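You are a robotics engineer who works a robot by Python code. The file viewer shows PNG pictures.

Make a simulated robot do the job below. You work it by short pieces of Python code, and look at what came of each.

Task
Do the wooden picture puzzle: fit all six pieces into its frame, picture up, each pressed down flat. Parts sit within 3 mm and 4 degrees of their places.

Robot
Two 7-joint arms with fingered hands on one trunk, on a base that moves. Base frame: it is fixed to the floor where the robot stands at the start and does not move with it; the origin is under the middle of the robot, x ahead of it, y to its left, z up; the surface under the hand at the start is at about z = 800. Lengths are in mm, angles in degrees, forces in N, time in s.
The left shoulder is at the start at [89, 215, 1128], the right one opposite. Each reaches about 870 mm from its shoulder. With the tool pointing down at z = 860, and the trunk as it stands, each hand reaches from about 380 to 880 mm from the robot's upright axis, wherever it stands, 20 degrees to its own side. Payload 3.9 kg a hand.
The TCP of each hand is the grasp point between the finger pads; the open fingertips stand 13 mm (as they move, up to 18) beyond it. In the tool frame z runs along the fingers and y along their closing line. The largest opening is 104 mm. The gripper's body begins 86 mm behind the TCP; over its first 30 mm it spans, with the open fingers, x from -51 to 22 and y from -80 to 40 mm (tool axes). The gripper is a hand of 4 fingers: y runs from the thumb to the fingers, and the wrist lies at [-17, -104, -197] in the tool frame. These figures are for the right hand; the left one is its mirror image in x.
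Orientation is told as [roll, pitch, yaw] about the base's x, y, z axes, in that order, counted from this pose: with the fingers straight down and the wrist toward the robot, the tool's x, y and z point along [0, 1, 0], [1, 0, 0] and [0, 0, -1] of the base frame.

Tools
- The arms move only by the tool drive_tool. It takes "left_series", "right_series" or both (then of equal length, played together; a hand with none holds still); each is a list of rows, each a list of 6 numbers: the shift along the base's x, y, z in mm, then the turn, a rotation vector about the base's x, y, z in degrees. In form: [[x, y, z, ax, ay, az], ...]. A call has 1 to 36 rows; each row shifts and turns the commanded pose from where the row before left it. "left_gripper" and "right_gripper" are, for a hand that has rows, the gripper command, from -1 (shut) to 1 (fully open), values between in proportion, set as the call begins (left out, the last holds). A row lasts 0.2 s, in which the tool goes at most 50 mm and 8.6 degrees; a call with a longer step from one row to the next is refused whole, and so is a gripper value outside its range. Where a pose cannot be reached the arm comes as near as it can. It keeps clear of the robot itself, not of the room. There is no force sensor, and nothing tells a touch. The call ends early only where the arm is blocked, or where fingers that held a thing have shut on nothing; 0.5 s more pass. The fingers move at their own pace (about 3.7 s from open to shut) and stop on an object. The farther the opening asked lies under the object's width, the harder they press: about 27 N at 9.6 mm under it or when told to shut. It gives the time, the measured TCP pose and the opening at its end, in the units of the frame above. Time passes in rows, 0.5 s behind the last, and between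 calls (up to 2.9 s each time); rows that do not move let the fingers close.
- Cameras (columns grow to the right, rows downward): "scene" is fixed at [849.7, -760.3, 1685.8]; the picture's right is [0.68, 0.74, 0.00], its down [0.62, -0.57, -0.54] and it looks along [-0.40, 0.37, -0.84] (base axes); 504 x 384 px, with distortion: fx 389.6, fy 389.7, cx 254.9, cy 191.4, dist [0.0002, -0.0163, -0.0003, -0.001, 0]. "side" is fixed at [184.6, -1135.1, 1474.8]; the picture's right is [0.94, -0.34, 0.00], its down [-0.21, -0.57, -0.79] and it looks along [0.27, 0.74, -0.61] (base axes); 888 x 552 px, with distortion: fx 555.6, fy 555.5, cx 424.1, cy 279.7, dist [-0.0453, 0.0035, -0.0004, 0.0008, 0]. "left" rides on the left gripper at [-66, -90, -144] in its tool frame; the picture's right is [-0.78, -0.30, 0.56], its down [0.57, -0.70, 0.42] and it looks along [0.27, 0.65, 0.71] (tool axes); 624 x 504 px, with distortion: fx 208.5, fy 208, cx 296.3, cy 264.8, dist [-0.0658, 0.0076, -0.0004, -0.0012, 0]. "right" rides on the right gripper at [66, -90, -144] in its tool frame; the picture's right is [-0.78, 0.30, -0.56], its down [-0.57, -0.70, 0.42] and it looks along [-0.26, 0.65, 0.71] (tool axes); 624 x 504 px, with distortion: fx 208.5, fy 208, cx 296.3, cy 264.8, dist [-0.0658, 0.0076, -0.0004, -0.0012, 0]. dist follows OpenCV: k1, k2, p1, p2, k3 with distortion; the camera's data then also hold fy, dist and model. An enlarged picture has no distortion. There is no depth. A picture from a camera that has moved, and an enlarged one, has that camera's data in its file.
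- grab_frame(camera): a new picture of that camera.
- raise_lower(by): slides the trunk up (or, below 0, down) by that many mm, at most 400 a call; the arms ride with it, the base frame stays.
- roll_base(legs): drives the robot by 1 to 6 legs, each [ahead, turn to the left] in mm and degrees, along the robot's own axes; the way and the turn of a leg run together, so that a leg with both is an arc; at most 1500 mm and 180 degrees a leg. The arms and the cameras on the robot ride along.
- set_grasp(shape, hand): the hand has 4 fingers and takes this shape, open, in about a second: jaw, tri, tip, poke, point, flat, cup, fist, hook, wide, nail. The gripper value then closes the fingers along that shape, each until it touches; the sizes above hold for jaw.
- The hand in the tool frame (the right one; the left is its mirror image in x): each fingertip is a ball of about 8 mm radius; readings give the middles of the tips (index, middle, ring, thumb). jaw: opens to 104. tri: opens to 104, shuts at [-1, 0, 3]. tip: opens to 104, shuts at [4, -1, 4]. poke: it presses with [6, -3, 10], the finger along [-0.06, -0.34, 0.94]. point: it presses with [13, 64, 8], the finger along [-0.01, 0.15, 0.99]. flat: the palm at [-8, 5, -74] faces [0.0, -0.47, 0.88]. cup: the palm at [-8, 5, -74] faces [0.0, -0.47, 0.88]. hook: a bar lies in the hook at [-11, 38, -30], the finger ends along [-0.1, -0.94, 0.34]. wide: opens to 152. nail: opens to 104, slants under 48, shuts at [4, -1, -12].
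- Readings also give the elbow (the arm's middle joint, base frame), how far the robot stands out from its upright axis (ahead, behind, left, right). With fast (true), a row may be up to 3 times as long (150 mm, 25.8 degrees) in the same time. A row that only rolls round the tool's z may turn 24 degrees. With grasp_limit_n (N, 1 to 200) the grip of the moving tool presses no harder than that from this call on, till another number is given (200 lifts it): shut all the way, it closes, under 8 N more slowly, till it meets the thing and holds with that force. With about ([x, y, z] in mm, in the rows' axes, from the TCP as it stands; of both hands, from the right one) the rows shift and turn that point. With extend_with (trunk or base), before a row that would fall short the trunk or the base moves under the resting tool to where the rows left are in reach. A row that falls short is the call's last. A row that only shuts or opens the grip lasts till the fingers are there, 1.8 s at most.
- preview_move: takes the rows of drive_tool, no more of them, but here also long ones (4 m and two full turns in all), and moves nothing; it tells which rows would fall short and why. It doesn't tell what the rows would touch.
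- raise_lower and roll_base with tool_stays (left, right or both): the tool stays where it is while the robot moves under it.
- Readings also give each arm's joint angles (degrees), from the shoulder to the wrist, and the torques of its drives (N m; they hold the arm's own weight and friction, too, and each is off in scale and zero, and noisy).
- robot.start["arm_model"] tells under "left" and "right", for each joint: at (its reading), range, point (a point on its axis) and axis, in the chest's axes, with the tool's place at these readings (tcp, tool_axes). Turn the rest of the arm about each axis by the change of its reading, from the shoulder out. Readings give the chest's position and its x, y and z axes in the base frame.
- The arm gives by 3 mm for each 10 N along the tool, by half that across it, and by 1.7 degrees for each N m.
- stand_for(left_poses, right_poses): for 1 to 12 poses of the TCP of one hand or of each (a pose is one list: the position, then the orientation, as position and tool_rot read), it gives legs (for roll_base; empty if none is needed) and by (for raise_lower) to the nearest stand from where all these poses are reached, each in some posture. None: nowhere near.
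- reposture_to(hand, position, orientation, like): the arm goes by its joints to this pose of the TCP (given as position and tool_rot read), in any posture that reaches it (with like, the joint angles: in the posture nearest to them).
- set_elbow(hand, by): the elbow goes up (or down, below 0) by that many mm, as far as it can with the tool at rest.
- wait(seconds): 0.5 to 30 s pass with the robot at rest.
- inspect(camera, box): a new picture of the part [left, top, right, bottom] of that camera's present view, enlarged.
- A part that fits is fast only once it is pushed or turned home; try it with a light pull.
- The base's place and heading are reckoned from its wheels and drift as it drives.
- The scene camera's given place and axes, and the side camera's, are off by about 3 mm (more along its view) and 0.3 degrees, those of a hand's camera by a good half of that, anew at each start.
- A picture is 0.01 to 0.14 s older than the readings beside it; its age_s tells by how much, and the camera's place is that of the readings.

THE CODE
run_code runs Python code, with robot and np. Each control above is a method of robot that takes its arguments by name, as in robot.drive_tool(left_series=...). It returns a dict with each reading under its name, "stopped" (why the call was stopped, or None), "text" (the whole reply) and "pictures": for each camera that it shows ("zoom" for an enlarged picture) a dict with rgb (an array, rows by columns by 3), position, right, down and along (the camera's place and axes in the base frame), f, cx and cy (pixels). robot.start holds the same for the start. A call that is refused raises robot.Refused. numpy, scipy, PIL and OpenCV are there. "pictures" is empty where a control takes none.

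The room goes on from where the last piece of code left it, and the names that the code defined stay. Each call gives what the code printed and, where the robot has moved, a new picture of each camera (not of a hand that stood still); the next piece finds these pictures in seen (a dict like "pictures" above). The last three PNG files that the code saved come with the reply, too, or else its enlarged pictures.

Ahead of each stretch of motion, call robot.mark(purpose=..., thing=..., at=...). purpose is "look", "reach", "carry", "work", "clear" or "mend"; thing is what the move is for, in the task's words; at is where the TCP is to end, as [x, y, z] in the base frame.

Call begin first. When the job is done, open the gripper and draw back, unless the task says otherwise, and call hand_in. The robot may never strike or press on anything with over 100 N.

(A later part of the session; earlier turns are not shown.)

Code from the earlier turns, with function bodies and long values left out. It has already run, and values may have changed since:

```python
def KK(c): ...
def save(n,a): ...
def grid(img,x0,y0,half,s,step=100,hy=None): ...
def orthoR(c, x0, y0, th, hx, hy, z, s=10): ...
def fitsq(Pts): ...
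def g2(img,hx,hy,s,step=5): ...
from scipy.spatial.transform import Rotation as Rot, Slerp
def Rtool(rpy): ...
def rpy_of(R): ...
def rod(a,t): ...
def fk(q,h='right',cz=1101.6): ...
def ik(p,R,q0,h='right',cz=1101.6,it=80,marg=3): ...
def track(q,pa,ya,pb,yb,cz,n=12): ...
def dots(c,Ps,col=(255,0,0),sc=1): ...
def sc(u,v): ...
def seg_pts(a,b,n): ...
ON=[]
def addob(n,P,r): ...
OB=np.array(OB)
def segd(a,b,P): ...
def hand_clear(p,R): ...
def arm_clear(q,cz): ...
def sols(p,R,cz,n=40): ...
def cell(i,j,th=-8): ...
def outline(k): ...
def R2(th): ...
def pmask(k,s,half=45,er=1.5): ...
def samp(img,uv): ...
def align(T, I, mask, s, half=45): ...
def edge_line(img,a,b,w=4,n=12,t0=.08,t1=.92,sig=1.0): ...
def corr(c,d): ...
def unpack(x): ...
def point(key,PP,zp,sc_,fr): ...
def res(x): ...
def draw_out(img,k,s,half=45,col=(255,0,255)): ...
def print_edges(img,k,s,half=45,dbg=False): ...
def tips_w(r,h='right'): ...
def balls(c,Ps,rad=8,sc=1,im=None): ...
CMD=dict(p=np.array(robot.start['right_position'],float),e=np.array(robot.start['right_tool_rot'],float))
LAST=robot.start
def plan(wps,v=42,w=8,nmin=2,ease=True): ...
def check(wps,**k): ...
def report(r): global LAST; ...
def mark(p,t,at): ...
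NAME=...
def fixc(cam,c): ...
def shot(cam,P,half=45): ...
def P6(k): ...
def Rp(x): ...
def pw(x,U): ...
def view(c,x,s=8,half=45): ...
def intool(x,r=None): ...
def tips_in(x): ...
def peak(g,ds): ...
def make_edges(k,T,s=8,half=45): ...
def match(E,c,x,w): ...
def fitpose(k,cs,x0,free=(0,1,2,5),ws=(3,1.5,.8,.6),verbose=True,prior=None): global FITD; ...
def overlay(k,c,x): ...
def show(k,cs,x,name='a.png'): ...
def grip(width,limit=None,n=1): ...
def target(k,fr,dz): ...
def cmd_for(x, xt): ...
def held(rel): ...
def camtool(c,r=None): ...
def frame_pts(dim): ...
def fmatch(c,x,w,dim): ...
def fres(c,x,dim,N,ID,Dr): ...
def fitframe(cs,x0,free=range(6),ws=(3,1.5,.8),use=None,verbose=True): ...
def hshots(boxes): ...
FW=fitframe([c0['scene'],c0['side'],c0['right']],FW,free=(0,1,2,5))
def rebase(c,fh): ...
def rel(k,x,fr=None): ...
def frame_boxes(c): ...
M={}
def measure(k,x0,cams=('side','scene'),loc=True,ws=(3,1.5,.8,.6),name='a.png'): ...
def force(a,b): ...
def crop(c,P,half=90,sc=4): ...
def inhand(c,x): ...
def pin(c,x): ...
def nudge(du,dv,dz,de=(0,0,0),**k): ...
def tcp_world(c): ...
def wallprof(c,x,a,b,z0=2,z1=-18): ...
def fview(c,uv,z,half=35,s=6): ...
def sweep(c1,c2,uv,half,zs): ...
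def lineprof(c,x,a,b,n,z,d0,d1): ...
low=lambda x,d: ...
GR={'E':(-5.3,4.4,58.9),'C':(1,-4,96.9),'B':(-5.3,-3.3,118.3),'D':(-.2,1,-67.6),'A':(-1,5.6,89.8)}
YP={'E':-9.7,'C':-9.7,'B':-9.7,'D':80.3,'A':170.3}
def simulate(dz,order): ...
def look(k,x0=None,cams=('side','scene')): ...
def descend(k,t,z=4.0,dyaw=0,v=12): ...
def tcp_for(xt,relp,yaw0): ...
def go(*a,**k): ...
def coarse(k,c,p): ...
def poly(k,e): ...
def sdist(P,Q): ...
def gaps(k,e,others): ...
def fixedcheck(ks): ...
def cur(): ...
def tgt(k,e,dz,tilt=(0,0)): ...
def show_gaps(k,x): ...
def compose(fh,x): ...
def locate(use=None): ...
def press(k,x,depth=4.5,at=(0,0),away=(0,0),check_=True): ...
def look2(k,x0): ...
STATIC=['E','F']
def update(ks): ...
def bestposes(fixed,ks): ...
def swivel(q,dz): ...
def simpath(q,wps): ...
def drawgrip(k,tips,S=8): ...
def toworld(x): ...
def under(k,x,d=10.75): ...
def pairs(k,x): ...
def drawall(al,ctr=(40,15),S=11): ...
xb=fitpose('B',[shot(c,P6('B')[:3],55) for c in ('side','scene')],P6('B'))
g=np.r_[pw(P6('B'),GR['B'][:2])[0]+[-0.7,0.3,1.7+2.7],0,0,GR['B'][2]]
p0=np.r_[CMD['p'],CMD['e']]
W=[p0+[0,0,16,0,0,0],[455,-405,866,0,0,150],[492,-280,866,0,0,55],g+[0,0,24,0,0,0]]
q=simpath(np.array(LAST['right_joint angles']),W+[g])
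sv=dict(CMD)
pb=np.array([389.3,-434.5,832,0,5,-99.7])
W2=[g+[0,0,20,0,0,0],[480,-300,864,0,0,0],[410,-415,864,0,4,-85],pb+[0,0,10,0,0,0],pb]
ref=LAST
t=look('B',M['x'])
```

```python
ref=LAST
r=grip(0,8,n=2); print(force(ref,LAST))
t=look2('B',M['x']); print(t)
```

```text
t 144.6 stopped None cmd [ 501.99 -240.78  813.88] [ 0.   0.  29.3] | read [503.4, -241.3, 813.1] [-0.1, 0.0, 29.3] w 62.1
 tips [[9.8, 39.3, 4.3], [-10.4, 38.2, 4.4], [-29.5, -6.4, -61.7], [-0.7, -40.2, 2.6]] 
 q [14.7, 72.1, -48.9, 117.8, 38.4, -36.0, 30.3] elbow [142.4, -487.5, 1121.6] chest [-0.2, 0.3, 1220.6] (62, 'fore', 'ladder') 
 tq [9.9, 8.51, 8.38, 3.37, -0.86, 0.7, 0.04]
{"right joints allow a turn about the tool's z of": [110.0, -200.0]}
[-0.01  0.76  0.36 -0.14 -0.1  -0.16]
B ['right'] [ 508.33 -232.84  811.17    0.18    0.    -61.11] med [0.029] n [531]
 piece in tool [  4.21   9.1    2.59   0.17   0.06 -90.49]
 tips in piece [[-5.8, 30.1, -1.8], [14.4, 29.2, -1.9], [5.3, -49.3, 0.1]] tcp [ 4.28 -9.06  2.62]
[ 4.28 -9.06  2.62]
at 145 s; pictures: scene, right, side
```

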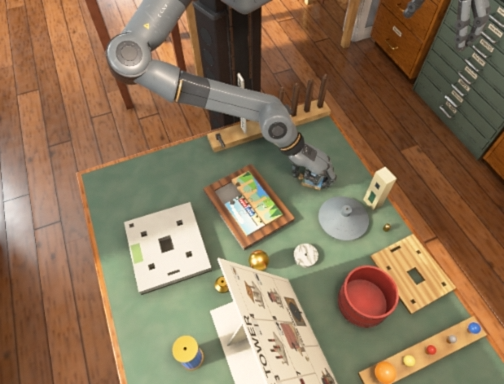

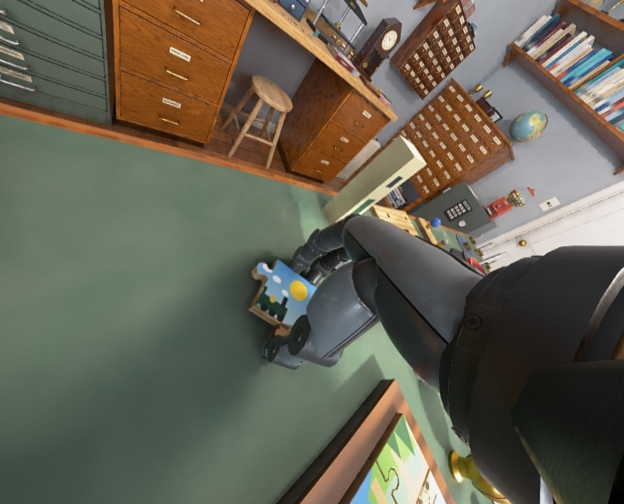

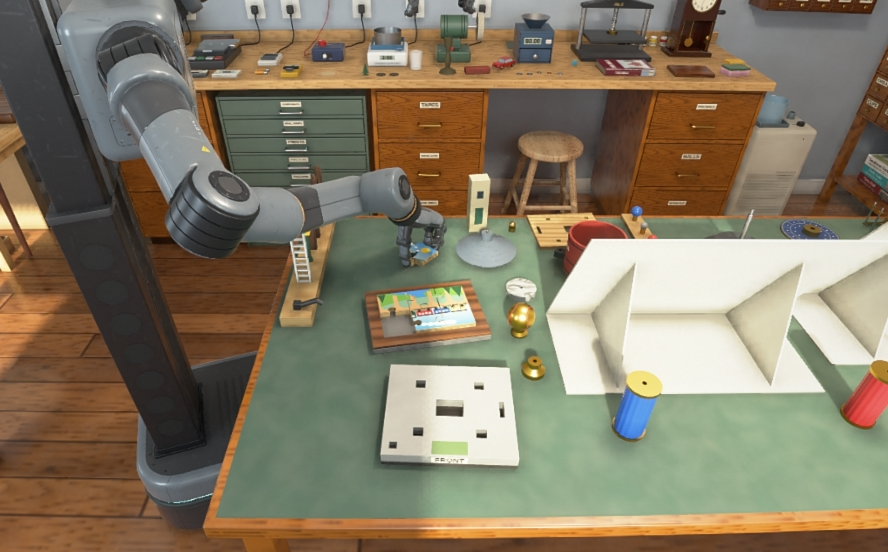

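View /workdir/runs/start0/a.png

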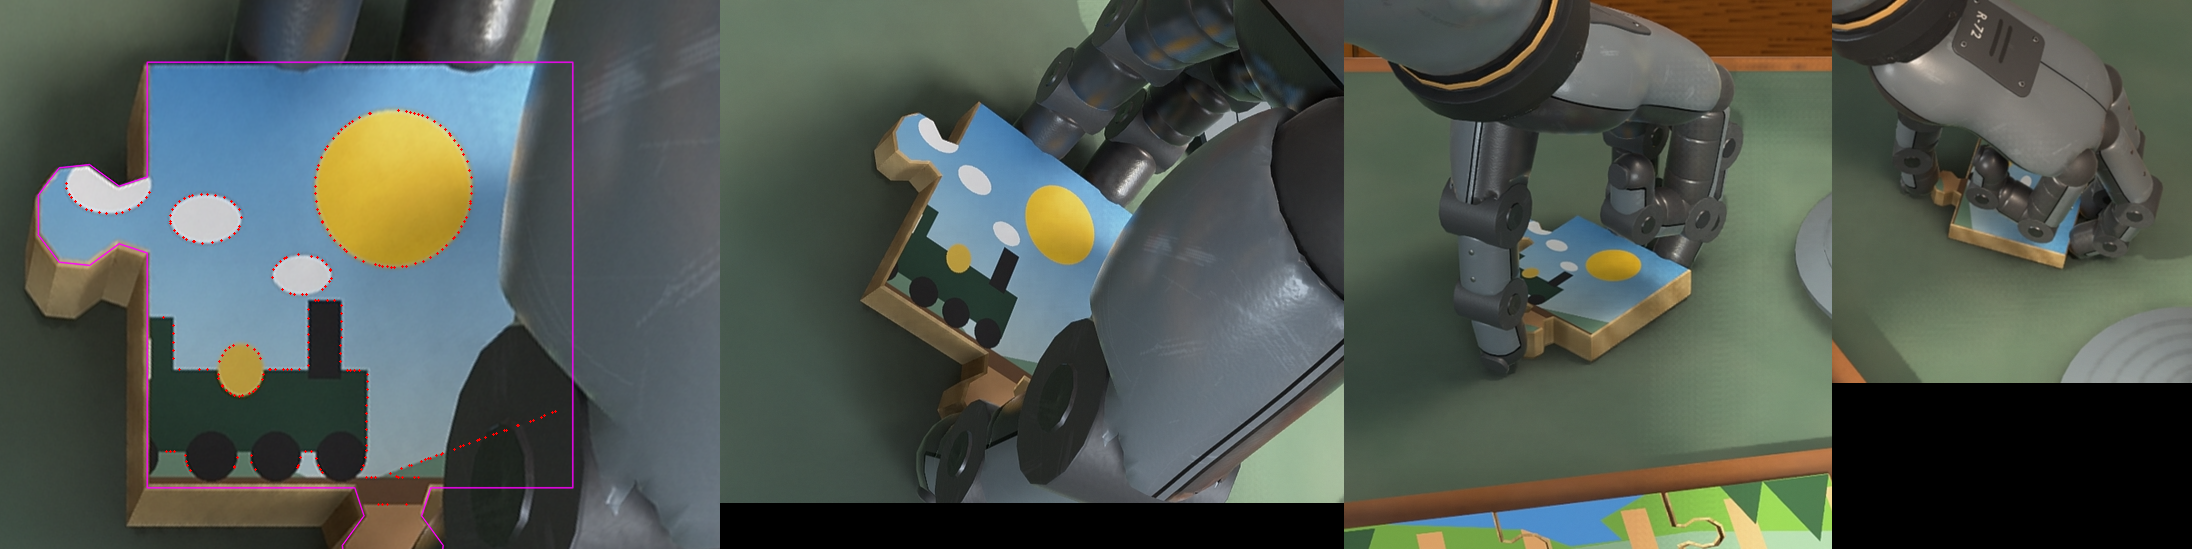

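```python
mark('carry',NAME['B'],pb)
r=go([np.r_[CMD['p']+[0,0,9],CMD['e']]],v=4.5,post=2)
t=look('B',M['x']+[0,0,9,0,0,0]); print(t)
```

```text
t 146.0 stopped None cmd [ 501.99 -240.78  822.88] [ 0.   0.  29.3] | read [503.0, -240.9, 822.3] [-0.1, 0.0, 29.3] w 62.1
 tips [[9.8, 39.3, 4.3], [-10.4, 38.2, 4.4], [-30.0, -5.1, -63.7], [-0.7, -40.2, 2.6]] 
 q [15.0, 73.4, -48.3, 119.0, 39.5, -36.4, 30.4] elbow [142.0, -491.5, 1127.0] chest [-0.2, 0.3, 1220.6] (65, 'fore', 'ladder') 
 tq [10.38, 8.12, 8.61, 2.97, -0.88, 0.68, 0.11]
{"right joints allow a turn about the tool's z of": [110.0, -200.0]}
B ['right'] [ 507.37 -233.35  819.16    0.19   -0.4   -61.22] med [0.028] n [530]
 piece in tool [  4.23   9.12   2.65   0.21  -0.26 -90.49]
 tips in piece [[-5.8, 30.1, -1.7], [14.4, 29.2, -1.9], [5.3, -49.3, 0.2]] tcp [ 4.32 -9.07  2.66]
[ 4.32 -9.07  2.66]
at 146 s; pictures: scene, right, side
```

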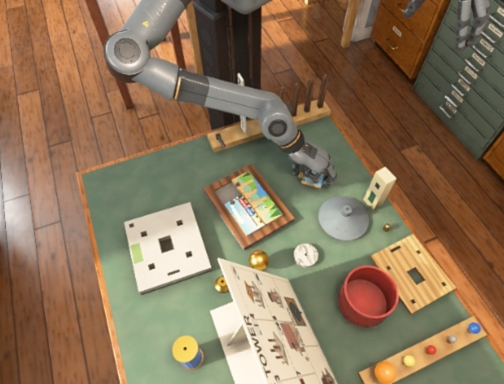

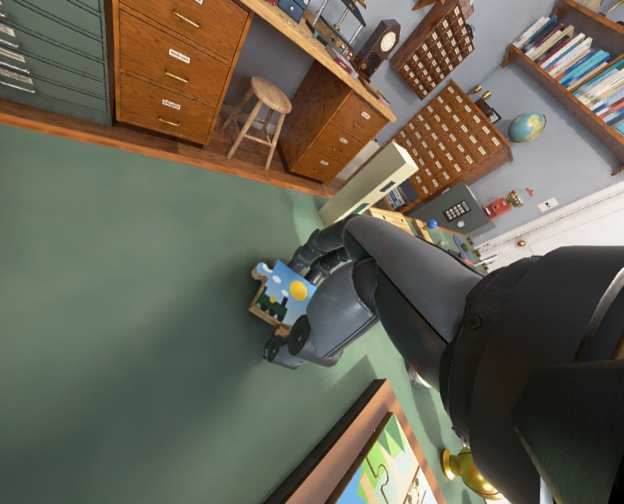

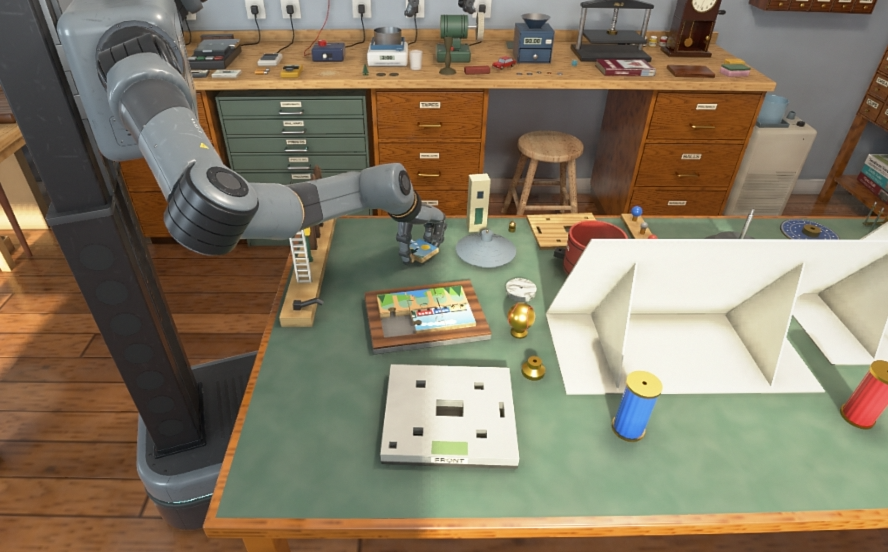

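View /workdir/runs/start0/a.png

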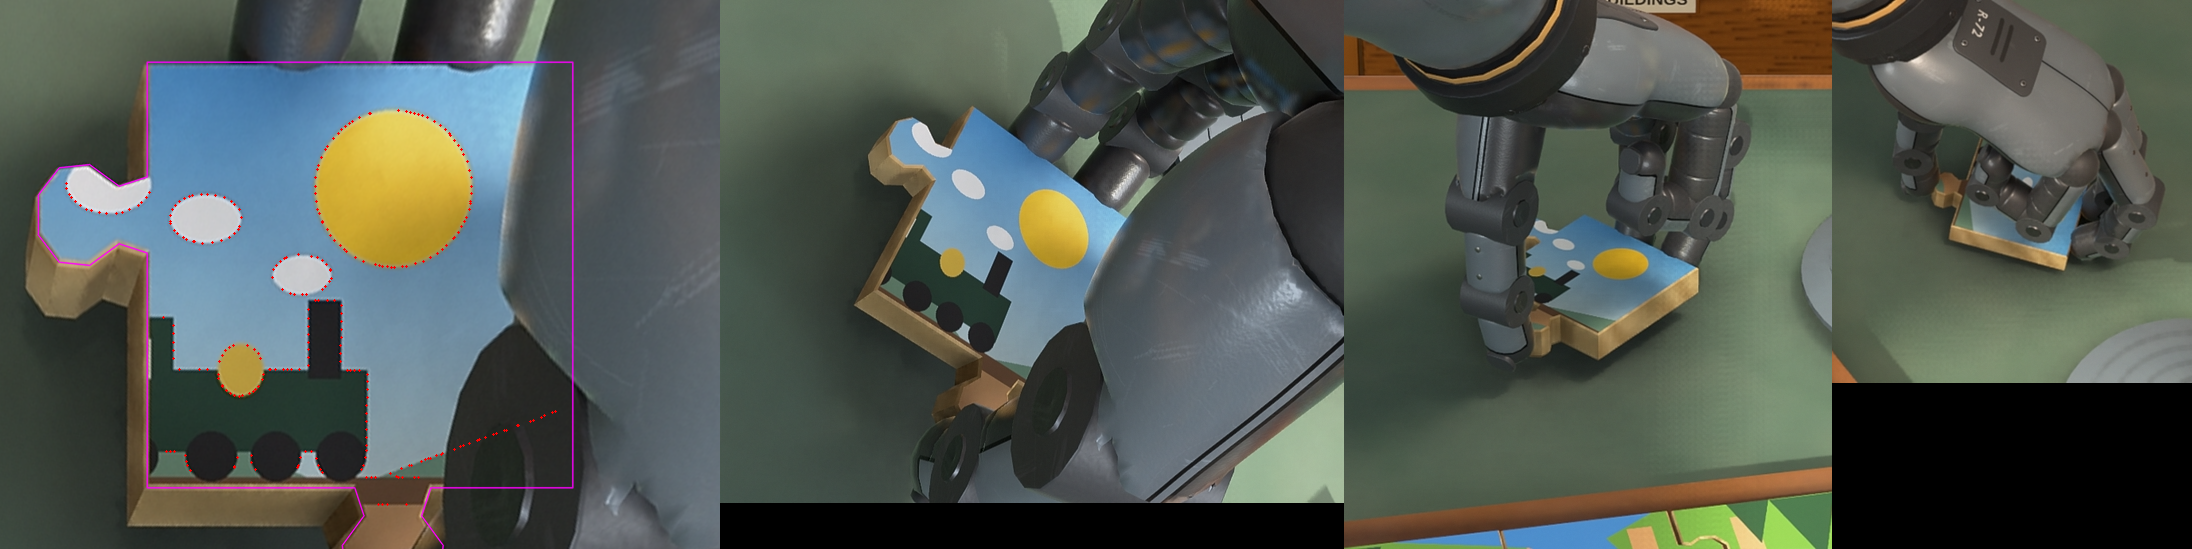

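```python
xt=tgt('B',(0.0,0.7+0.94,0.0),23.5,tilt=(-5,0)); c=tcp_for(xt,M['rel'],-99.7)+[-2.2,-3.9,1.8,0,0,0]; print(c)
W=[[497,-250,846,0,0,24],[475,-320,864,0,1,-12],[412,-415,864,0,4,-82],c+[3,1,10,0,0,2],c]
check(W,v=30,w=7)
rows,Y=plan(W,v=30,w=7); pv=robot.preview_move(right_series=rows); print({k_:v for k_,v in pv.items() if k_ not in('pictures','text')})
q=np.array(LAST['right_joint angles'])
for dz in (-20,-10,0,15,30): print(dz); simpath(swivel(q,dz) if dz else q,W+[c-[0,0,9,0,0,0],np.r_[c[:3]+[2,-8,-6],0,0,c[5]]])
print(np.array([OB[i] for i in range(len(OB)) if ON[i]=='ladder'])[-4:])
```

```text
[ 387.06 -433.74  842.31    0.3     5.21  -99.22]
21 rows; hand (36, 'fing', 'cone') arm (51, 'fore', 'ladder') ik 0.3 q [ -10.   61.  -17.  123.   27. -107.  131.] elbow [  57. -470. 1070.]
every row is in reach
right fingertips at the last pose, as now bent (base frame): [[391.0, -474.0, 835.0], [371.0, -471.0, 834.0], [358.0, -430.0, 906.0], [394.0, -395.0, 843.0]]
{'stopped': None, 'every row is in reach': '', 'right fingertips at the last pose, as now bent (base frame)': [[391.0, -474.0, 835.0], [371.0, -471.0, 834.0], [358.0, -430.0, 906.0], [394.0, -395.0, 843.0]]}
-20
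   (33, 'fing', 'cone') (43, 'fore', 'ladder') 0.3 [  -9.   50.  -17.  119.   13. -111.  123.] [  56. -440. 1029.]
-10
   (33, 'fing', 'cone') (46, 'fore', 'ladder') 0.3 [  -8.   55.  -19.  120.   18. -110.  127.] [  61. -453. 1045.]
0
   (33, 'fing', 'cone') (50, 'fore', 'ladder') 0.3 [  -7.   61.  -22.  121.   23. -108.  132.] [  68. -469. 1068.]
15
   (33, 'fing', 'cone') (55, 'fore', 'ladder') 0.3 [  -4.   70.  -28.  122.   31. -105.  139.] [  83. -489. 1107.]
30
   (33, 'fing', 'cone') (58, 'fore', 'ladder') 0.2 [   3.   79.  -37.  124.   38. -100.  146.] [ 102. -501. 1147.]
[[ 271.   -268.    977.14    3.  ]
 [ 271.   -268.    991.43    3.  ]
 [ 271.   -268.   1005.71    3.  ]
 [ 271.   -268.   1020.      3.  ]]
at 146 s; pictures: scene, side
```

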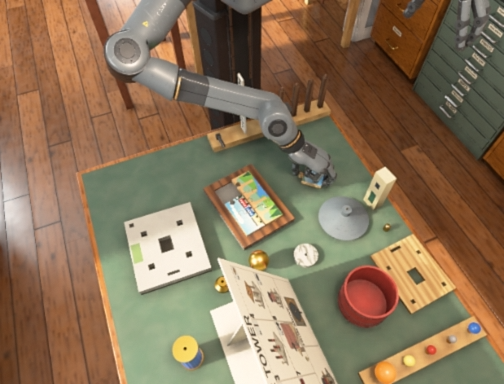

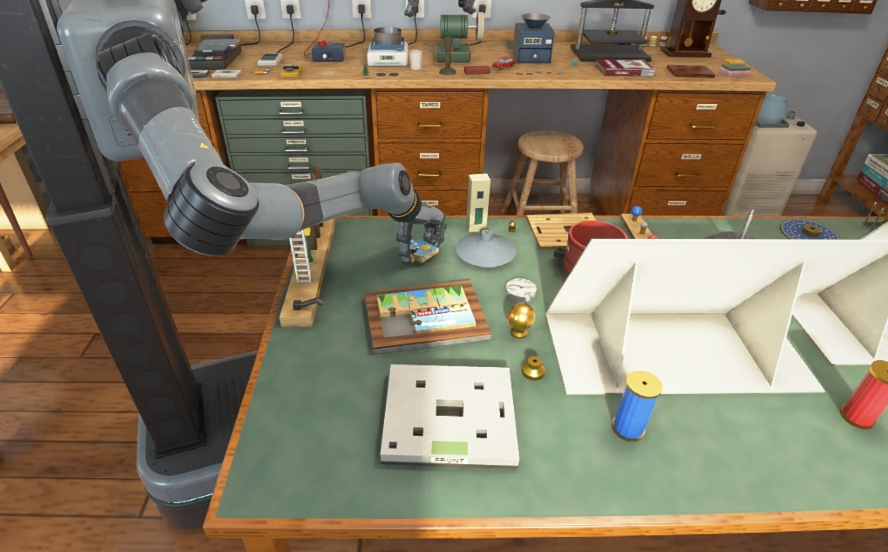

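```python
qq=simpath(swivel(q,-40),W)
mark('carry',NAME['B'],c-[0,0,8,0,0,0])
r=go(W,v=30,w=7)
x0=np.r_[CMD['p']+Rtool(CMD['e'])@M['rel'][0],Rot.from_matrix(Rtool(CMD['e'])@M['rel'][1]).as_euler('xyz',degrees=True)]
t=look('B',x0)
STATIC[:]=['F','C','D']; M['fh']=FW+[-1.5,-4,2,0,0,0]; locate()
x=measure('B',toworld(M['x']),loc=False,name='b.png'); print(rel('B',under('B',x))); show_gaps('B',under('B',x))
```

```text
(33, 'fing', 'cone') (34, 'fore', 'ladder') 0.3 [ -11.   43.  -10.  120.   11. -112.  116.] [  44. -416. 1006.]
t 150.7 stopped None cmd [ 387.06 -433.74  842.31] [  0.3    5.21 -99.22] | read [386.5, -434.2, 841.6] [0.4, 5.2, -99.0] w 62.1
 tips [[9.8, 39.3, 4.3], [-10.4, 38.2, 4.4], [-30.0, -5.1, -63.7], [-0.7, -40.2, 2.6]] 
 q [-10.2, 59.7, -17.2, 123.0, 26.1, -106.7, 130.2] elbow [54.7, -466.4, 1067.7] chest [-0.2, 0.2, 1221.3] (62, 'fore', 'ladder') 
 tq [6.44, 9.0, 7.02, 3.5, -1.32, -0.21, 0.01]
{"right joints allow a turn about the tool's z of": [40.0, -360.0]}
B ['right'] [ 390.14 -442.27  838.56   -5.14    0.04  170.57] med [0.028] n [532]
 piece in tool [  4.24   9.12   2.6    0.16  -0.27 -90.49]
 tips in piece [[-5.8, 30.1, -1.8], [14.4, 29.2, -1.9], [5.4, -49.3, 0.1]] tcp [ 4.33 -9.07  2.6 ]
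frame ['right', 'right', 'right', 'right'] [ 449.41 -423.69  815.07    0.08    0.01  170.26] 0:-0.34(6) 2:0.08(1) 3:0.09(18) 4:0.02(11) 5:-0.01(31) 6:0.00(31) 7:-0.01(53)
   with ['F', 'C', 'D'] [-0.02  0.1  -0.1   0.12  0.03  0.02] 0.041
B ['right'] [ 390.84 -438.9   837.1    -5.34    0.    170.58] med [0.029] n [530]
   hand only [ 1.23  1.5  23.53 -5.34  0.    0.29]
B ['right', 'side', 'scene'] [ 390.87 -438.87  837.16   -5.31   -0.07  170.5 ] med [0.033, 0.038, 0.038] n [530, 112, 585]
   joint     [ 1.21  1.47 23.59 -5.31 -0.07  0.22]
[ 1.23  0.48 12.89 -5.31 -0.07  0.22]
   gaps {'fr': -0.28, 'A': -0.41, 'E': 0.02}
at 151 s; pictures: scene, right, side, b.png
```

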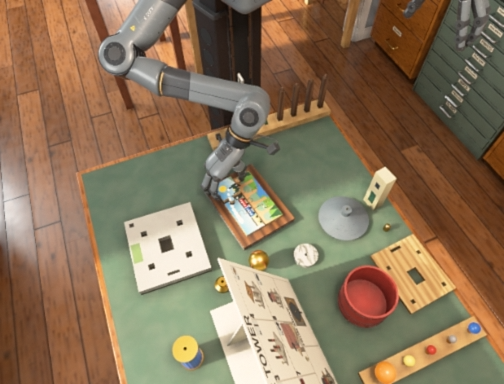

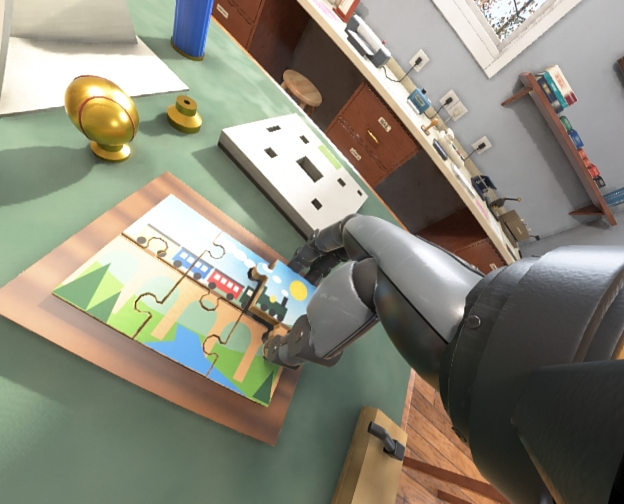

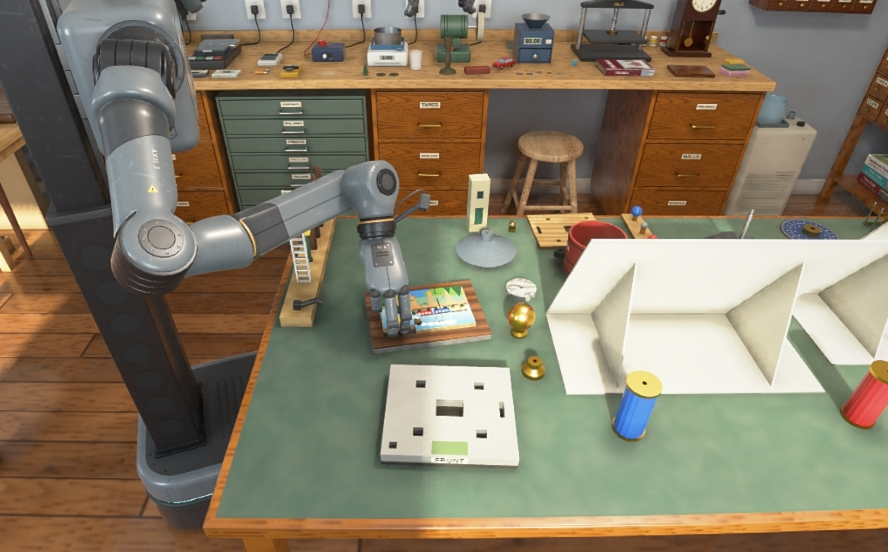

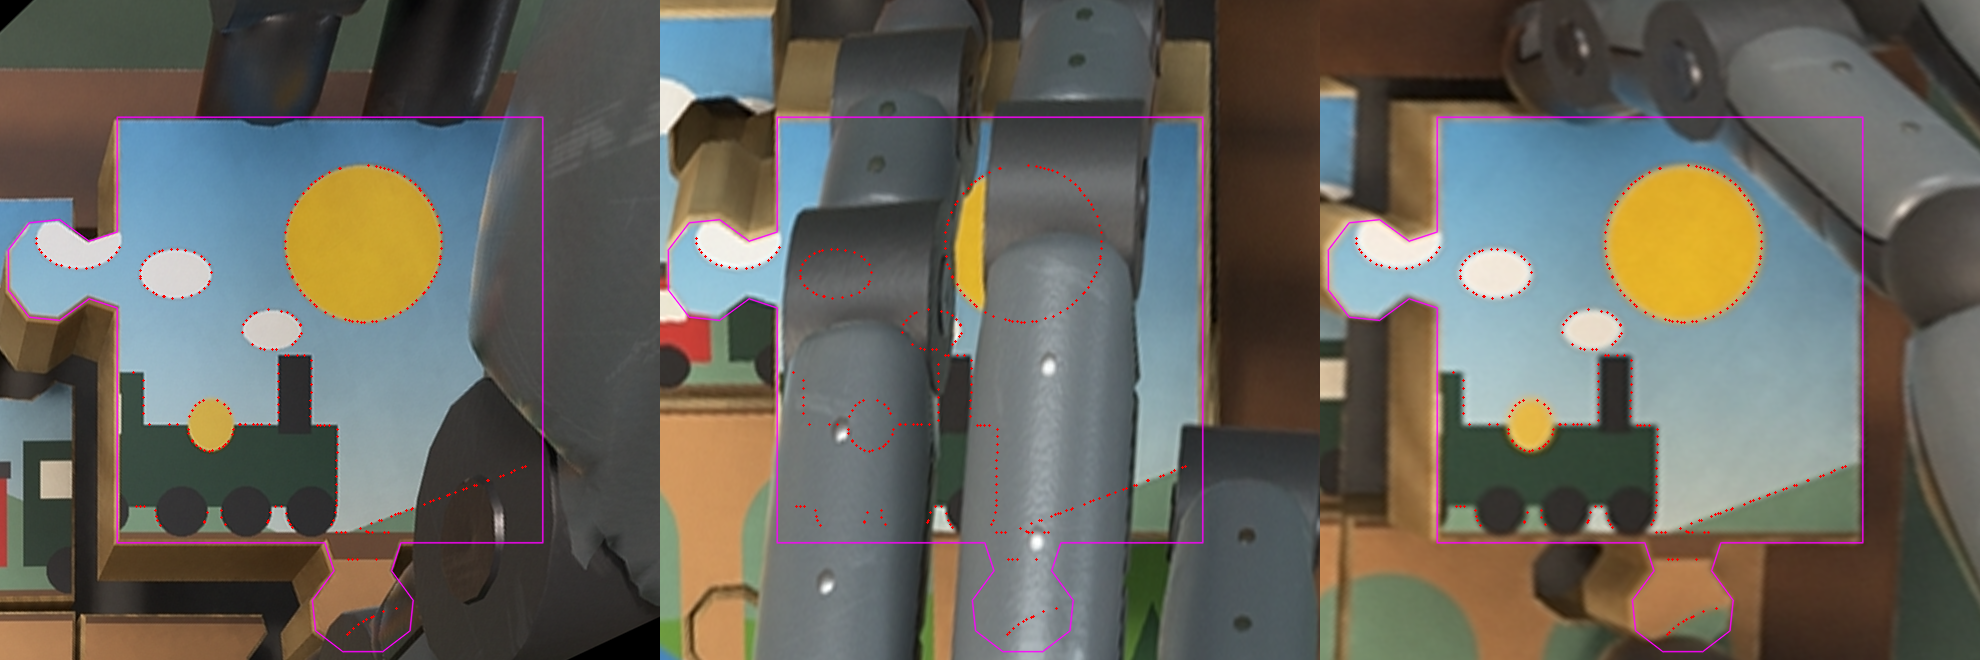

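```python
def st(x,up='AE'):
    update(up); u=under('B',x); print('under',rel('B',u)); show_gaps('B',u)
    print(' z of tab lo/hi, bottom edge, tab tip, top edge',[round(float((pw(u,p)[0]-FW[:3])[2]),1) for p in ([-34,13.8],[-32,2],[0,-26.6],[4,-40],[0,26.6])])
r=nudge(-1.2,0.3,-3.0,v=3)
x=measure('B',x+[1.1,-.5,-3,0,0,0]); st(x)
```

```text
t 151.7 stopped None cmd [ 388.2  -434.24  839.31] [  0.3    5.21 -99.22] | read [388.6, -435.9, 838.7] [0.4, 5.2, -98.9] w 62.1
 tips [[9.8, 39.3, 4.3], [-10.4, 38.2, 4.4], [-30.0, -5.1, -63.7], [-0.7, -40.2, 2.6]] 
 q [-10.0, 59.6, -17.5, 122.4, 25.8, -106.1, 130.0] elbow [58.0, -467.4, 1065.7] chest [-0.2, 0.3, 1221.3] (63, 'fore', 'ladder') 
 tq [6.81, 8.47, 6.75, 4.12, -1.19, -0.27, -0.01]
{"right joints allow a turn about the tool's z of": [40.0, -360.0]}
frame ['right', 'right', 'right', 'right'] [ 449.35 -423.22  814.68    0.02    0.05  170.32] 0:-0.22(6) 3:0.11(16) 4:0.04(11) 5:0.01(30) 6:-0.00(26) 7:-0.03(42)
   with ['F', 'C', 'D'] [ 0.02  0.11 -0.09  0.12 -0.    0.02] 0.036
B ['right'] [ 392.04 -440.3   834.04   -5.27    0.    170.64] med [0.029] n [532]
   hand only [-0.19  2.67 20.46 -5.27  0.    0.36]
B ['right', 'side', 'scene'] [ 392.08 -440.25  834.14   -5.26   -0.05  170.59] med [0.031, 0.053, 0.032] n [532, 110, 585]
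   joint     [-0.22  2.62 20.57 -5.26 -0.05  0.3 ]
   A [-0.14  0.48  7.48  0.    0.    1.  ] 1621
   E [ 0.89 -0.21  7.58  0.    0.    0.21] 469
under [-0.2   1.64  9.86 -5.26 -0.05  0.3 ]
   gaps {'fr': -0.83, 'A': 0.25, 'E': -0.9}
 z of tab lo/hi, bottom edge, tab tip, top edge [8.6, 9.7, 12.3, 13.5, 7.4]
at 152 s; pictures: scene, right, side, a.png
```

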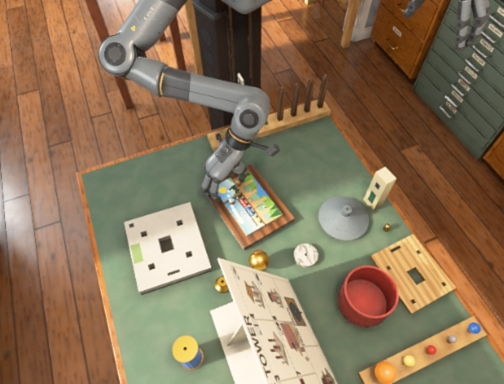

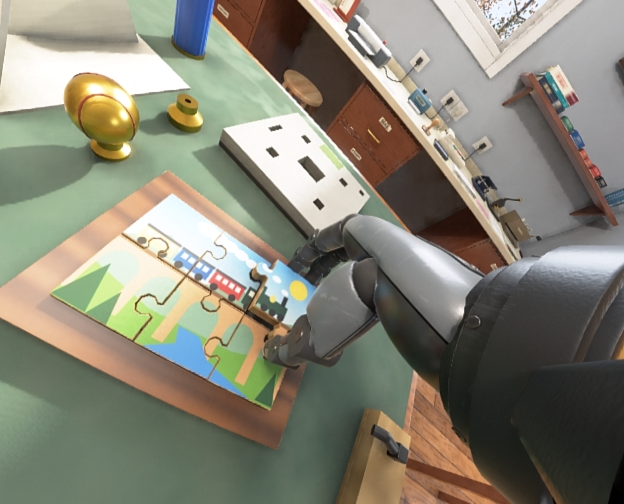

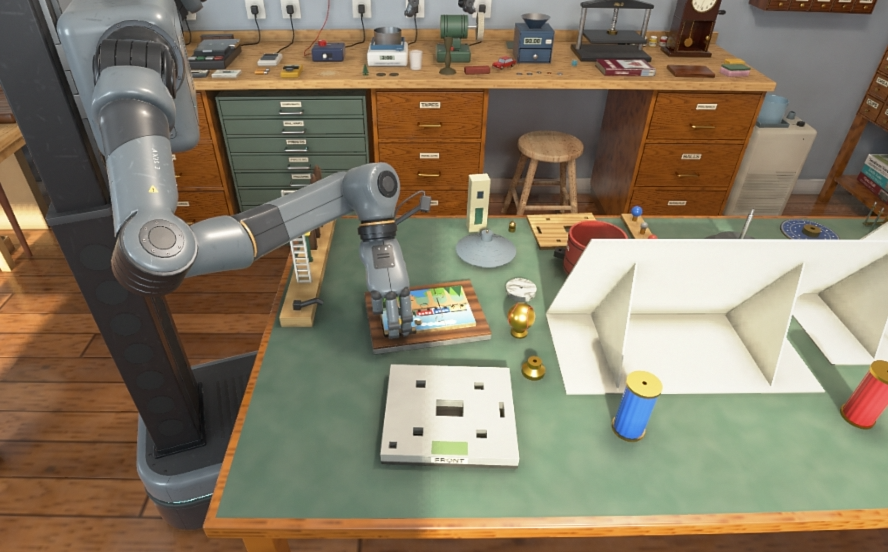

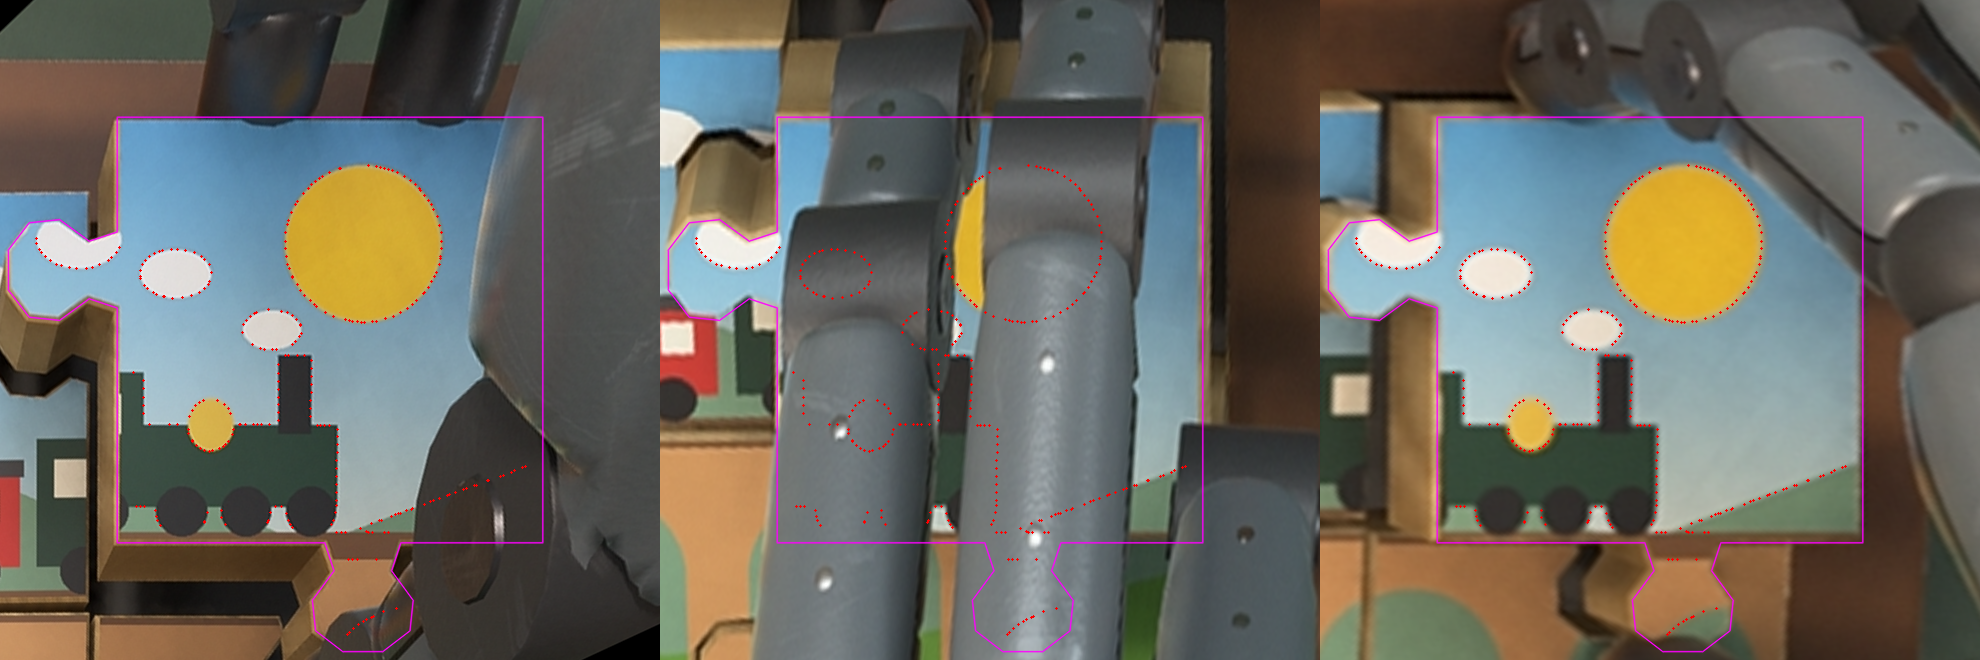

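```python
ref=LAST
r=nudge(0.1,-0.65,-3.5,v=2.5); print(force(ref,LAST))
x=measure('B',x+[0,.6,-3.5,0,0,0]); st(x)
```

```text
t 152.7 stopped None cmd [ 388.21 -433.58  835.81] [  0.3    5.21 -99.22] | read [389.8, -434.6, 835.2] [0.4, 5.2, -98.9] w 62.1
 tips [[9.8, 39.3, 4.3], [-10.4, 38.2, 4.4], [-30.0, -5.1, -63.7], [-0.7, -40.2, 2.6]] 
 q [-9.8, 59.3, -18.1, 122.0, 25.4, -105.8, 130.2] elbow [55.4, -466.8, 1063.8] chest [-0.2, 0.3, 1221.2] (61, 'fore', 'ladder') 
 tq [5.52, 8.21, 6.51, 3.39, -1.34, -0.25, 0.03]
{"right joints allow a turn about the tool's z of": [40.0, -360.0]}
[ 0.08  1.37  2.27  0.15  0.18 -0.08]
frame ['right', 'right', 'right', 'right'] [ 448.89 -424.62  814.79    0.1     0.12  170.24] 0:-0.13(5) 3:0.11(19) 4:0.04(11) 5:0.00(27) 6:0.00(28) 7:-0.03(44)
   with ['F', 'C', 'D'] [ 0.04  0.11 -0.07  0.12 -0.02  0.02] 0.04
B ['right'] [ 392.42 -439.28  830.46   -5.27    0.05  170.68] med [0.029] n [530]
   hand only [-0.39  1.61 16.89 -5.27  0.05  0.39]
B ['right', 'side', 'scene'] [ 392.38 -439.29  830.46   -5.23   -0.03  170.63] med [0.025, 0.076, 0.039] n [530, 111, 581]
   joint     [-0.35  1.62 16.89 -5.23 -0.03  0.35]
   A [-0.25  0.5   7.48  0.    0.    1.15] 1657
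   E [ 0.88 -0.2   7.58  0.    0.    0.24] 427
under [-0.34  0.64  6.18 -5.23 -0.03  0.35]
   gaps {'fr': 0.14, 'A': 0.34, 'E': -0.39}
 z of tab lo/hi, bottom edge, tab tip, top edge [4.9, 6.0, 8.6, 9.8, 3.8]
at 153 s; pictures: scene, right, side, a.png
```

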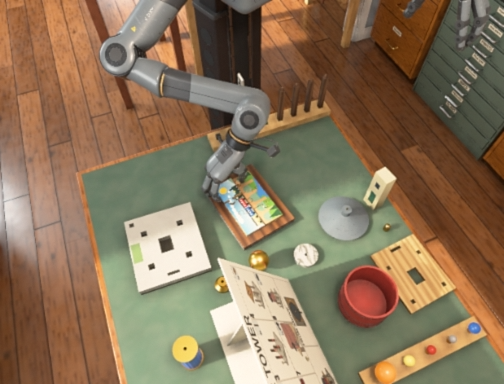

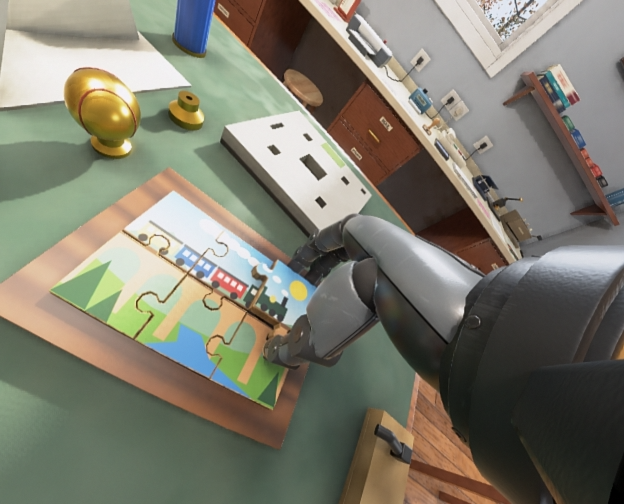

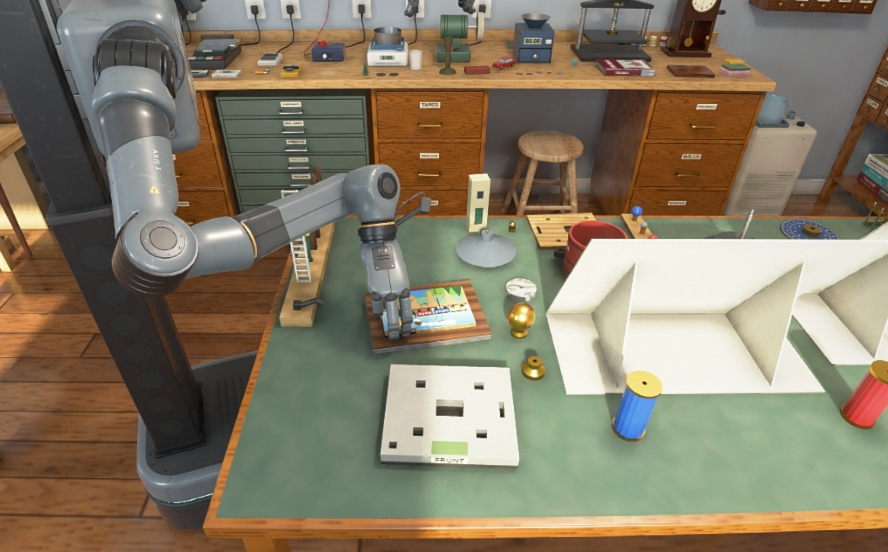

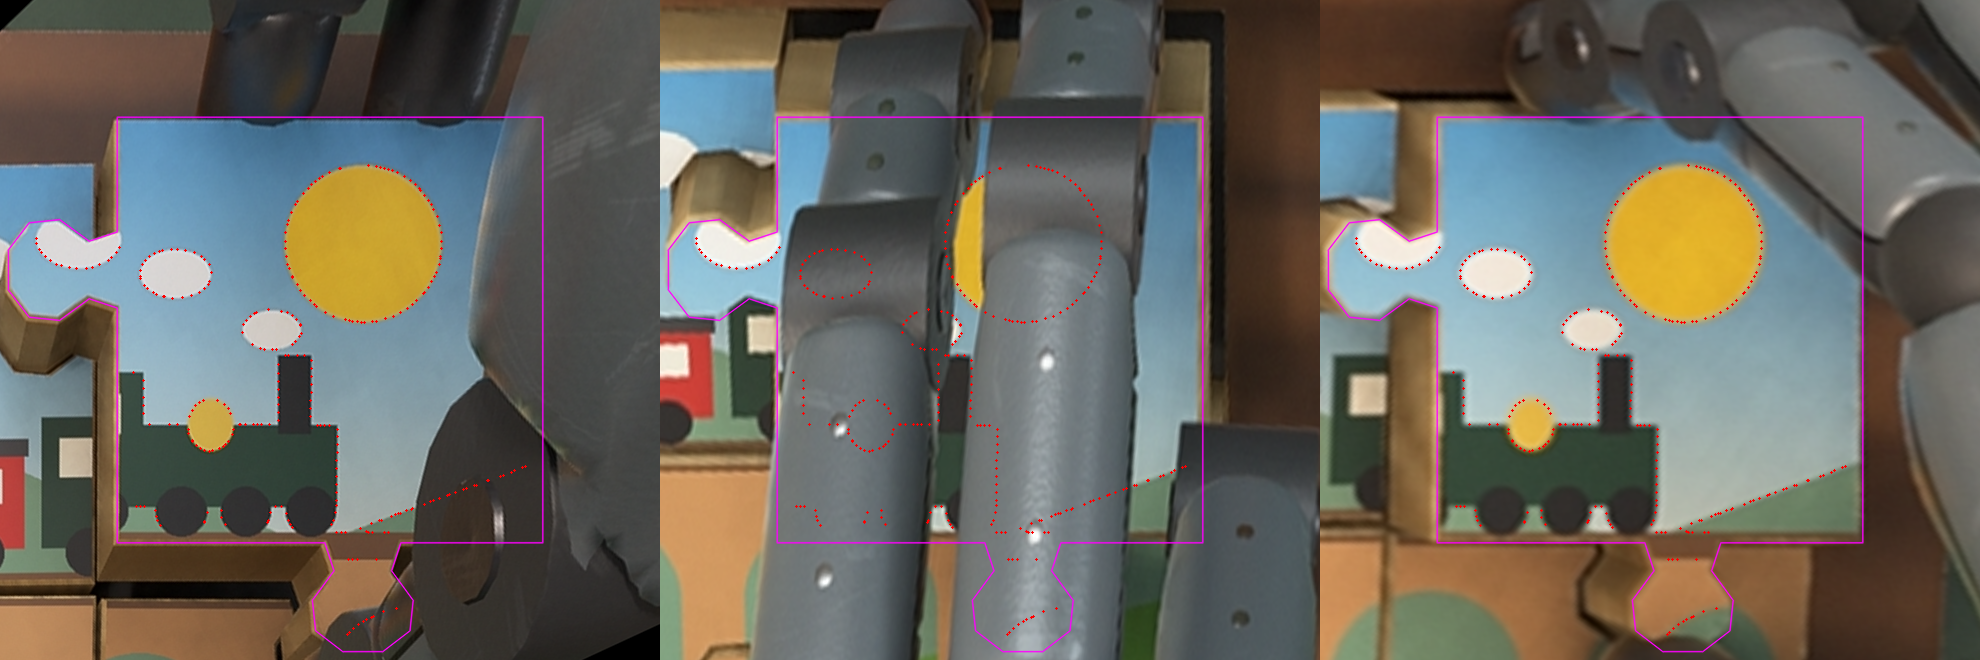

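```python
ref=LAST
r=nudge(0.9,-0.55,-0.4,v=2.5); print(force(ref,LAST))
x=measure('B',x+[-.8,.7,-.4,0,0,0]); st(x)
```

```text
t 153.5 stopped None cmd [ 387.41 -432.89  835.41] [  0.3    5.21 -99.22] | read [389.2, -432.9, 835.9] [0.4, 5.2, -98.9] w 62.1
 tips [[9.8, 39.3, 4.3], [-10.4, 38.2, 4.4], [-30.0, -5.1, -63.7], [-0.7, -40.2, 2.6]] 
 q [-9.9, 59.3, -18.0, 122.2, 25.4, -105.9, 130.2] elbow [55.8, -466.9, 1067.7] chest [-0.2, 0.3, 1221.3] (61, 'fore', 'ladder') 
 tq [6.08, 9.53, 7.27, 3.93, -1.26, -0.38, 0.07]
{"right joints allow a turn about the tool's z of": [40.0, -360.0]}
[ 0.84 -0.05 -2.86 -0.35 -0.02  0.09]
frame ['right', 'right', 'right', 'right'] [ 450.15 -422.93  815.13   -0.02    0.07  170.17] 0:-0.17(5) 3:0.08(21) 4:0.05(11) 5:0.01(30) 6:-0.00(29) 7:-0.03(41)
   with ['F', 'C', 'D'] [-0.01  0.1  -0.07  0.1   0.02  0.02] 0.035
B ['right'] [ 391.67 -438.76  831.05   -5.28    0.02  170.65] med [0.027] n [531]
   hand only [ 0.44  1.22 17.47 -5.28  0.02  0.36]
B ['right', 'side', 'scene'] [ 391.63 -438.74  831.08   -5.25   -0.04  170.6 ] med [0.026, 0.066, 0.05] n [530, 111, 580]
   joint     [ 0.48  1.21 17.51 -5.25 -0.04  0.31]
   A [-0.13  0.42  7.48  0.    0.    0.92] 1644
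   E [ 0.89 -0.21  7.58  0.    0.    0.22] 453
under [ 0.49  0.23  6.81 -5.25 -0.04  0.31]
   gaps {'fr': 0.41, 'A': -0.12, 'E': 0.5}
 z of tab lo/hi, bottom edge, tab tip, top edge [5.5, 6.6, 9.2, 10.5, 4.4]
at 154 s; pictures: scene, side, a.png
```

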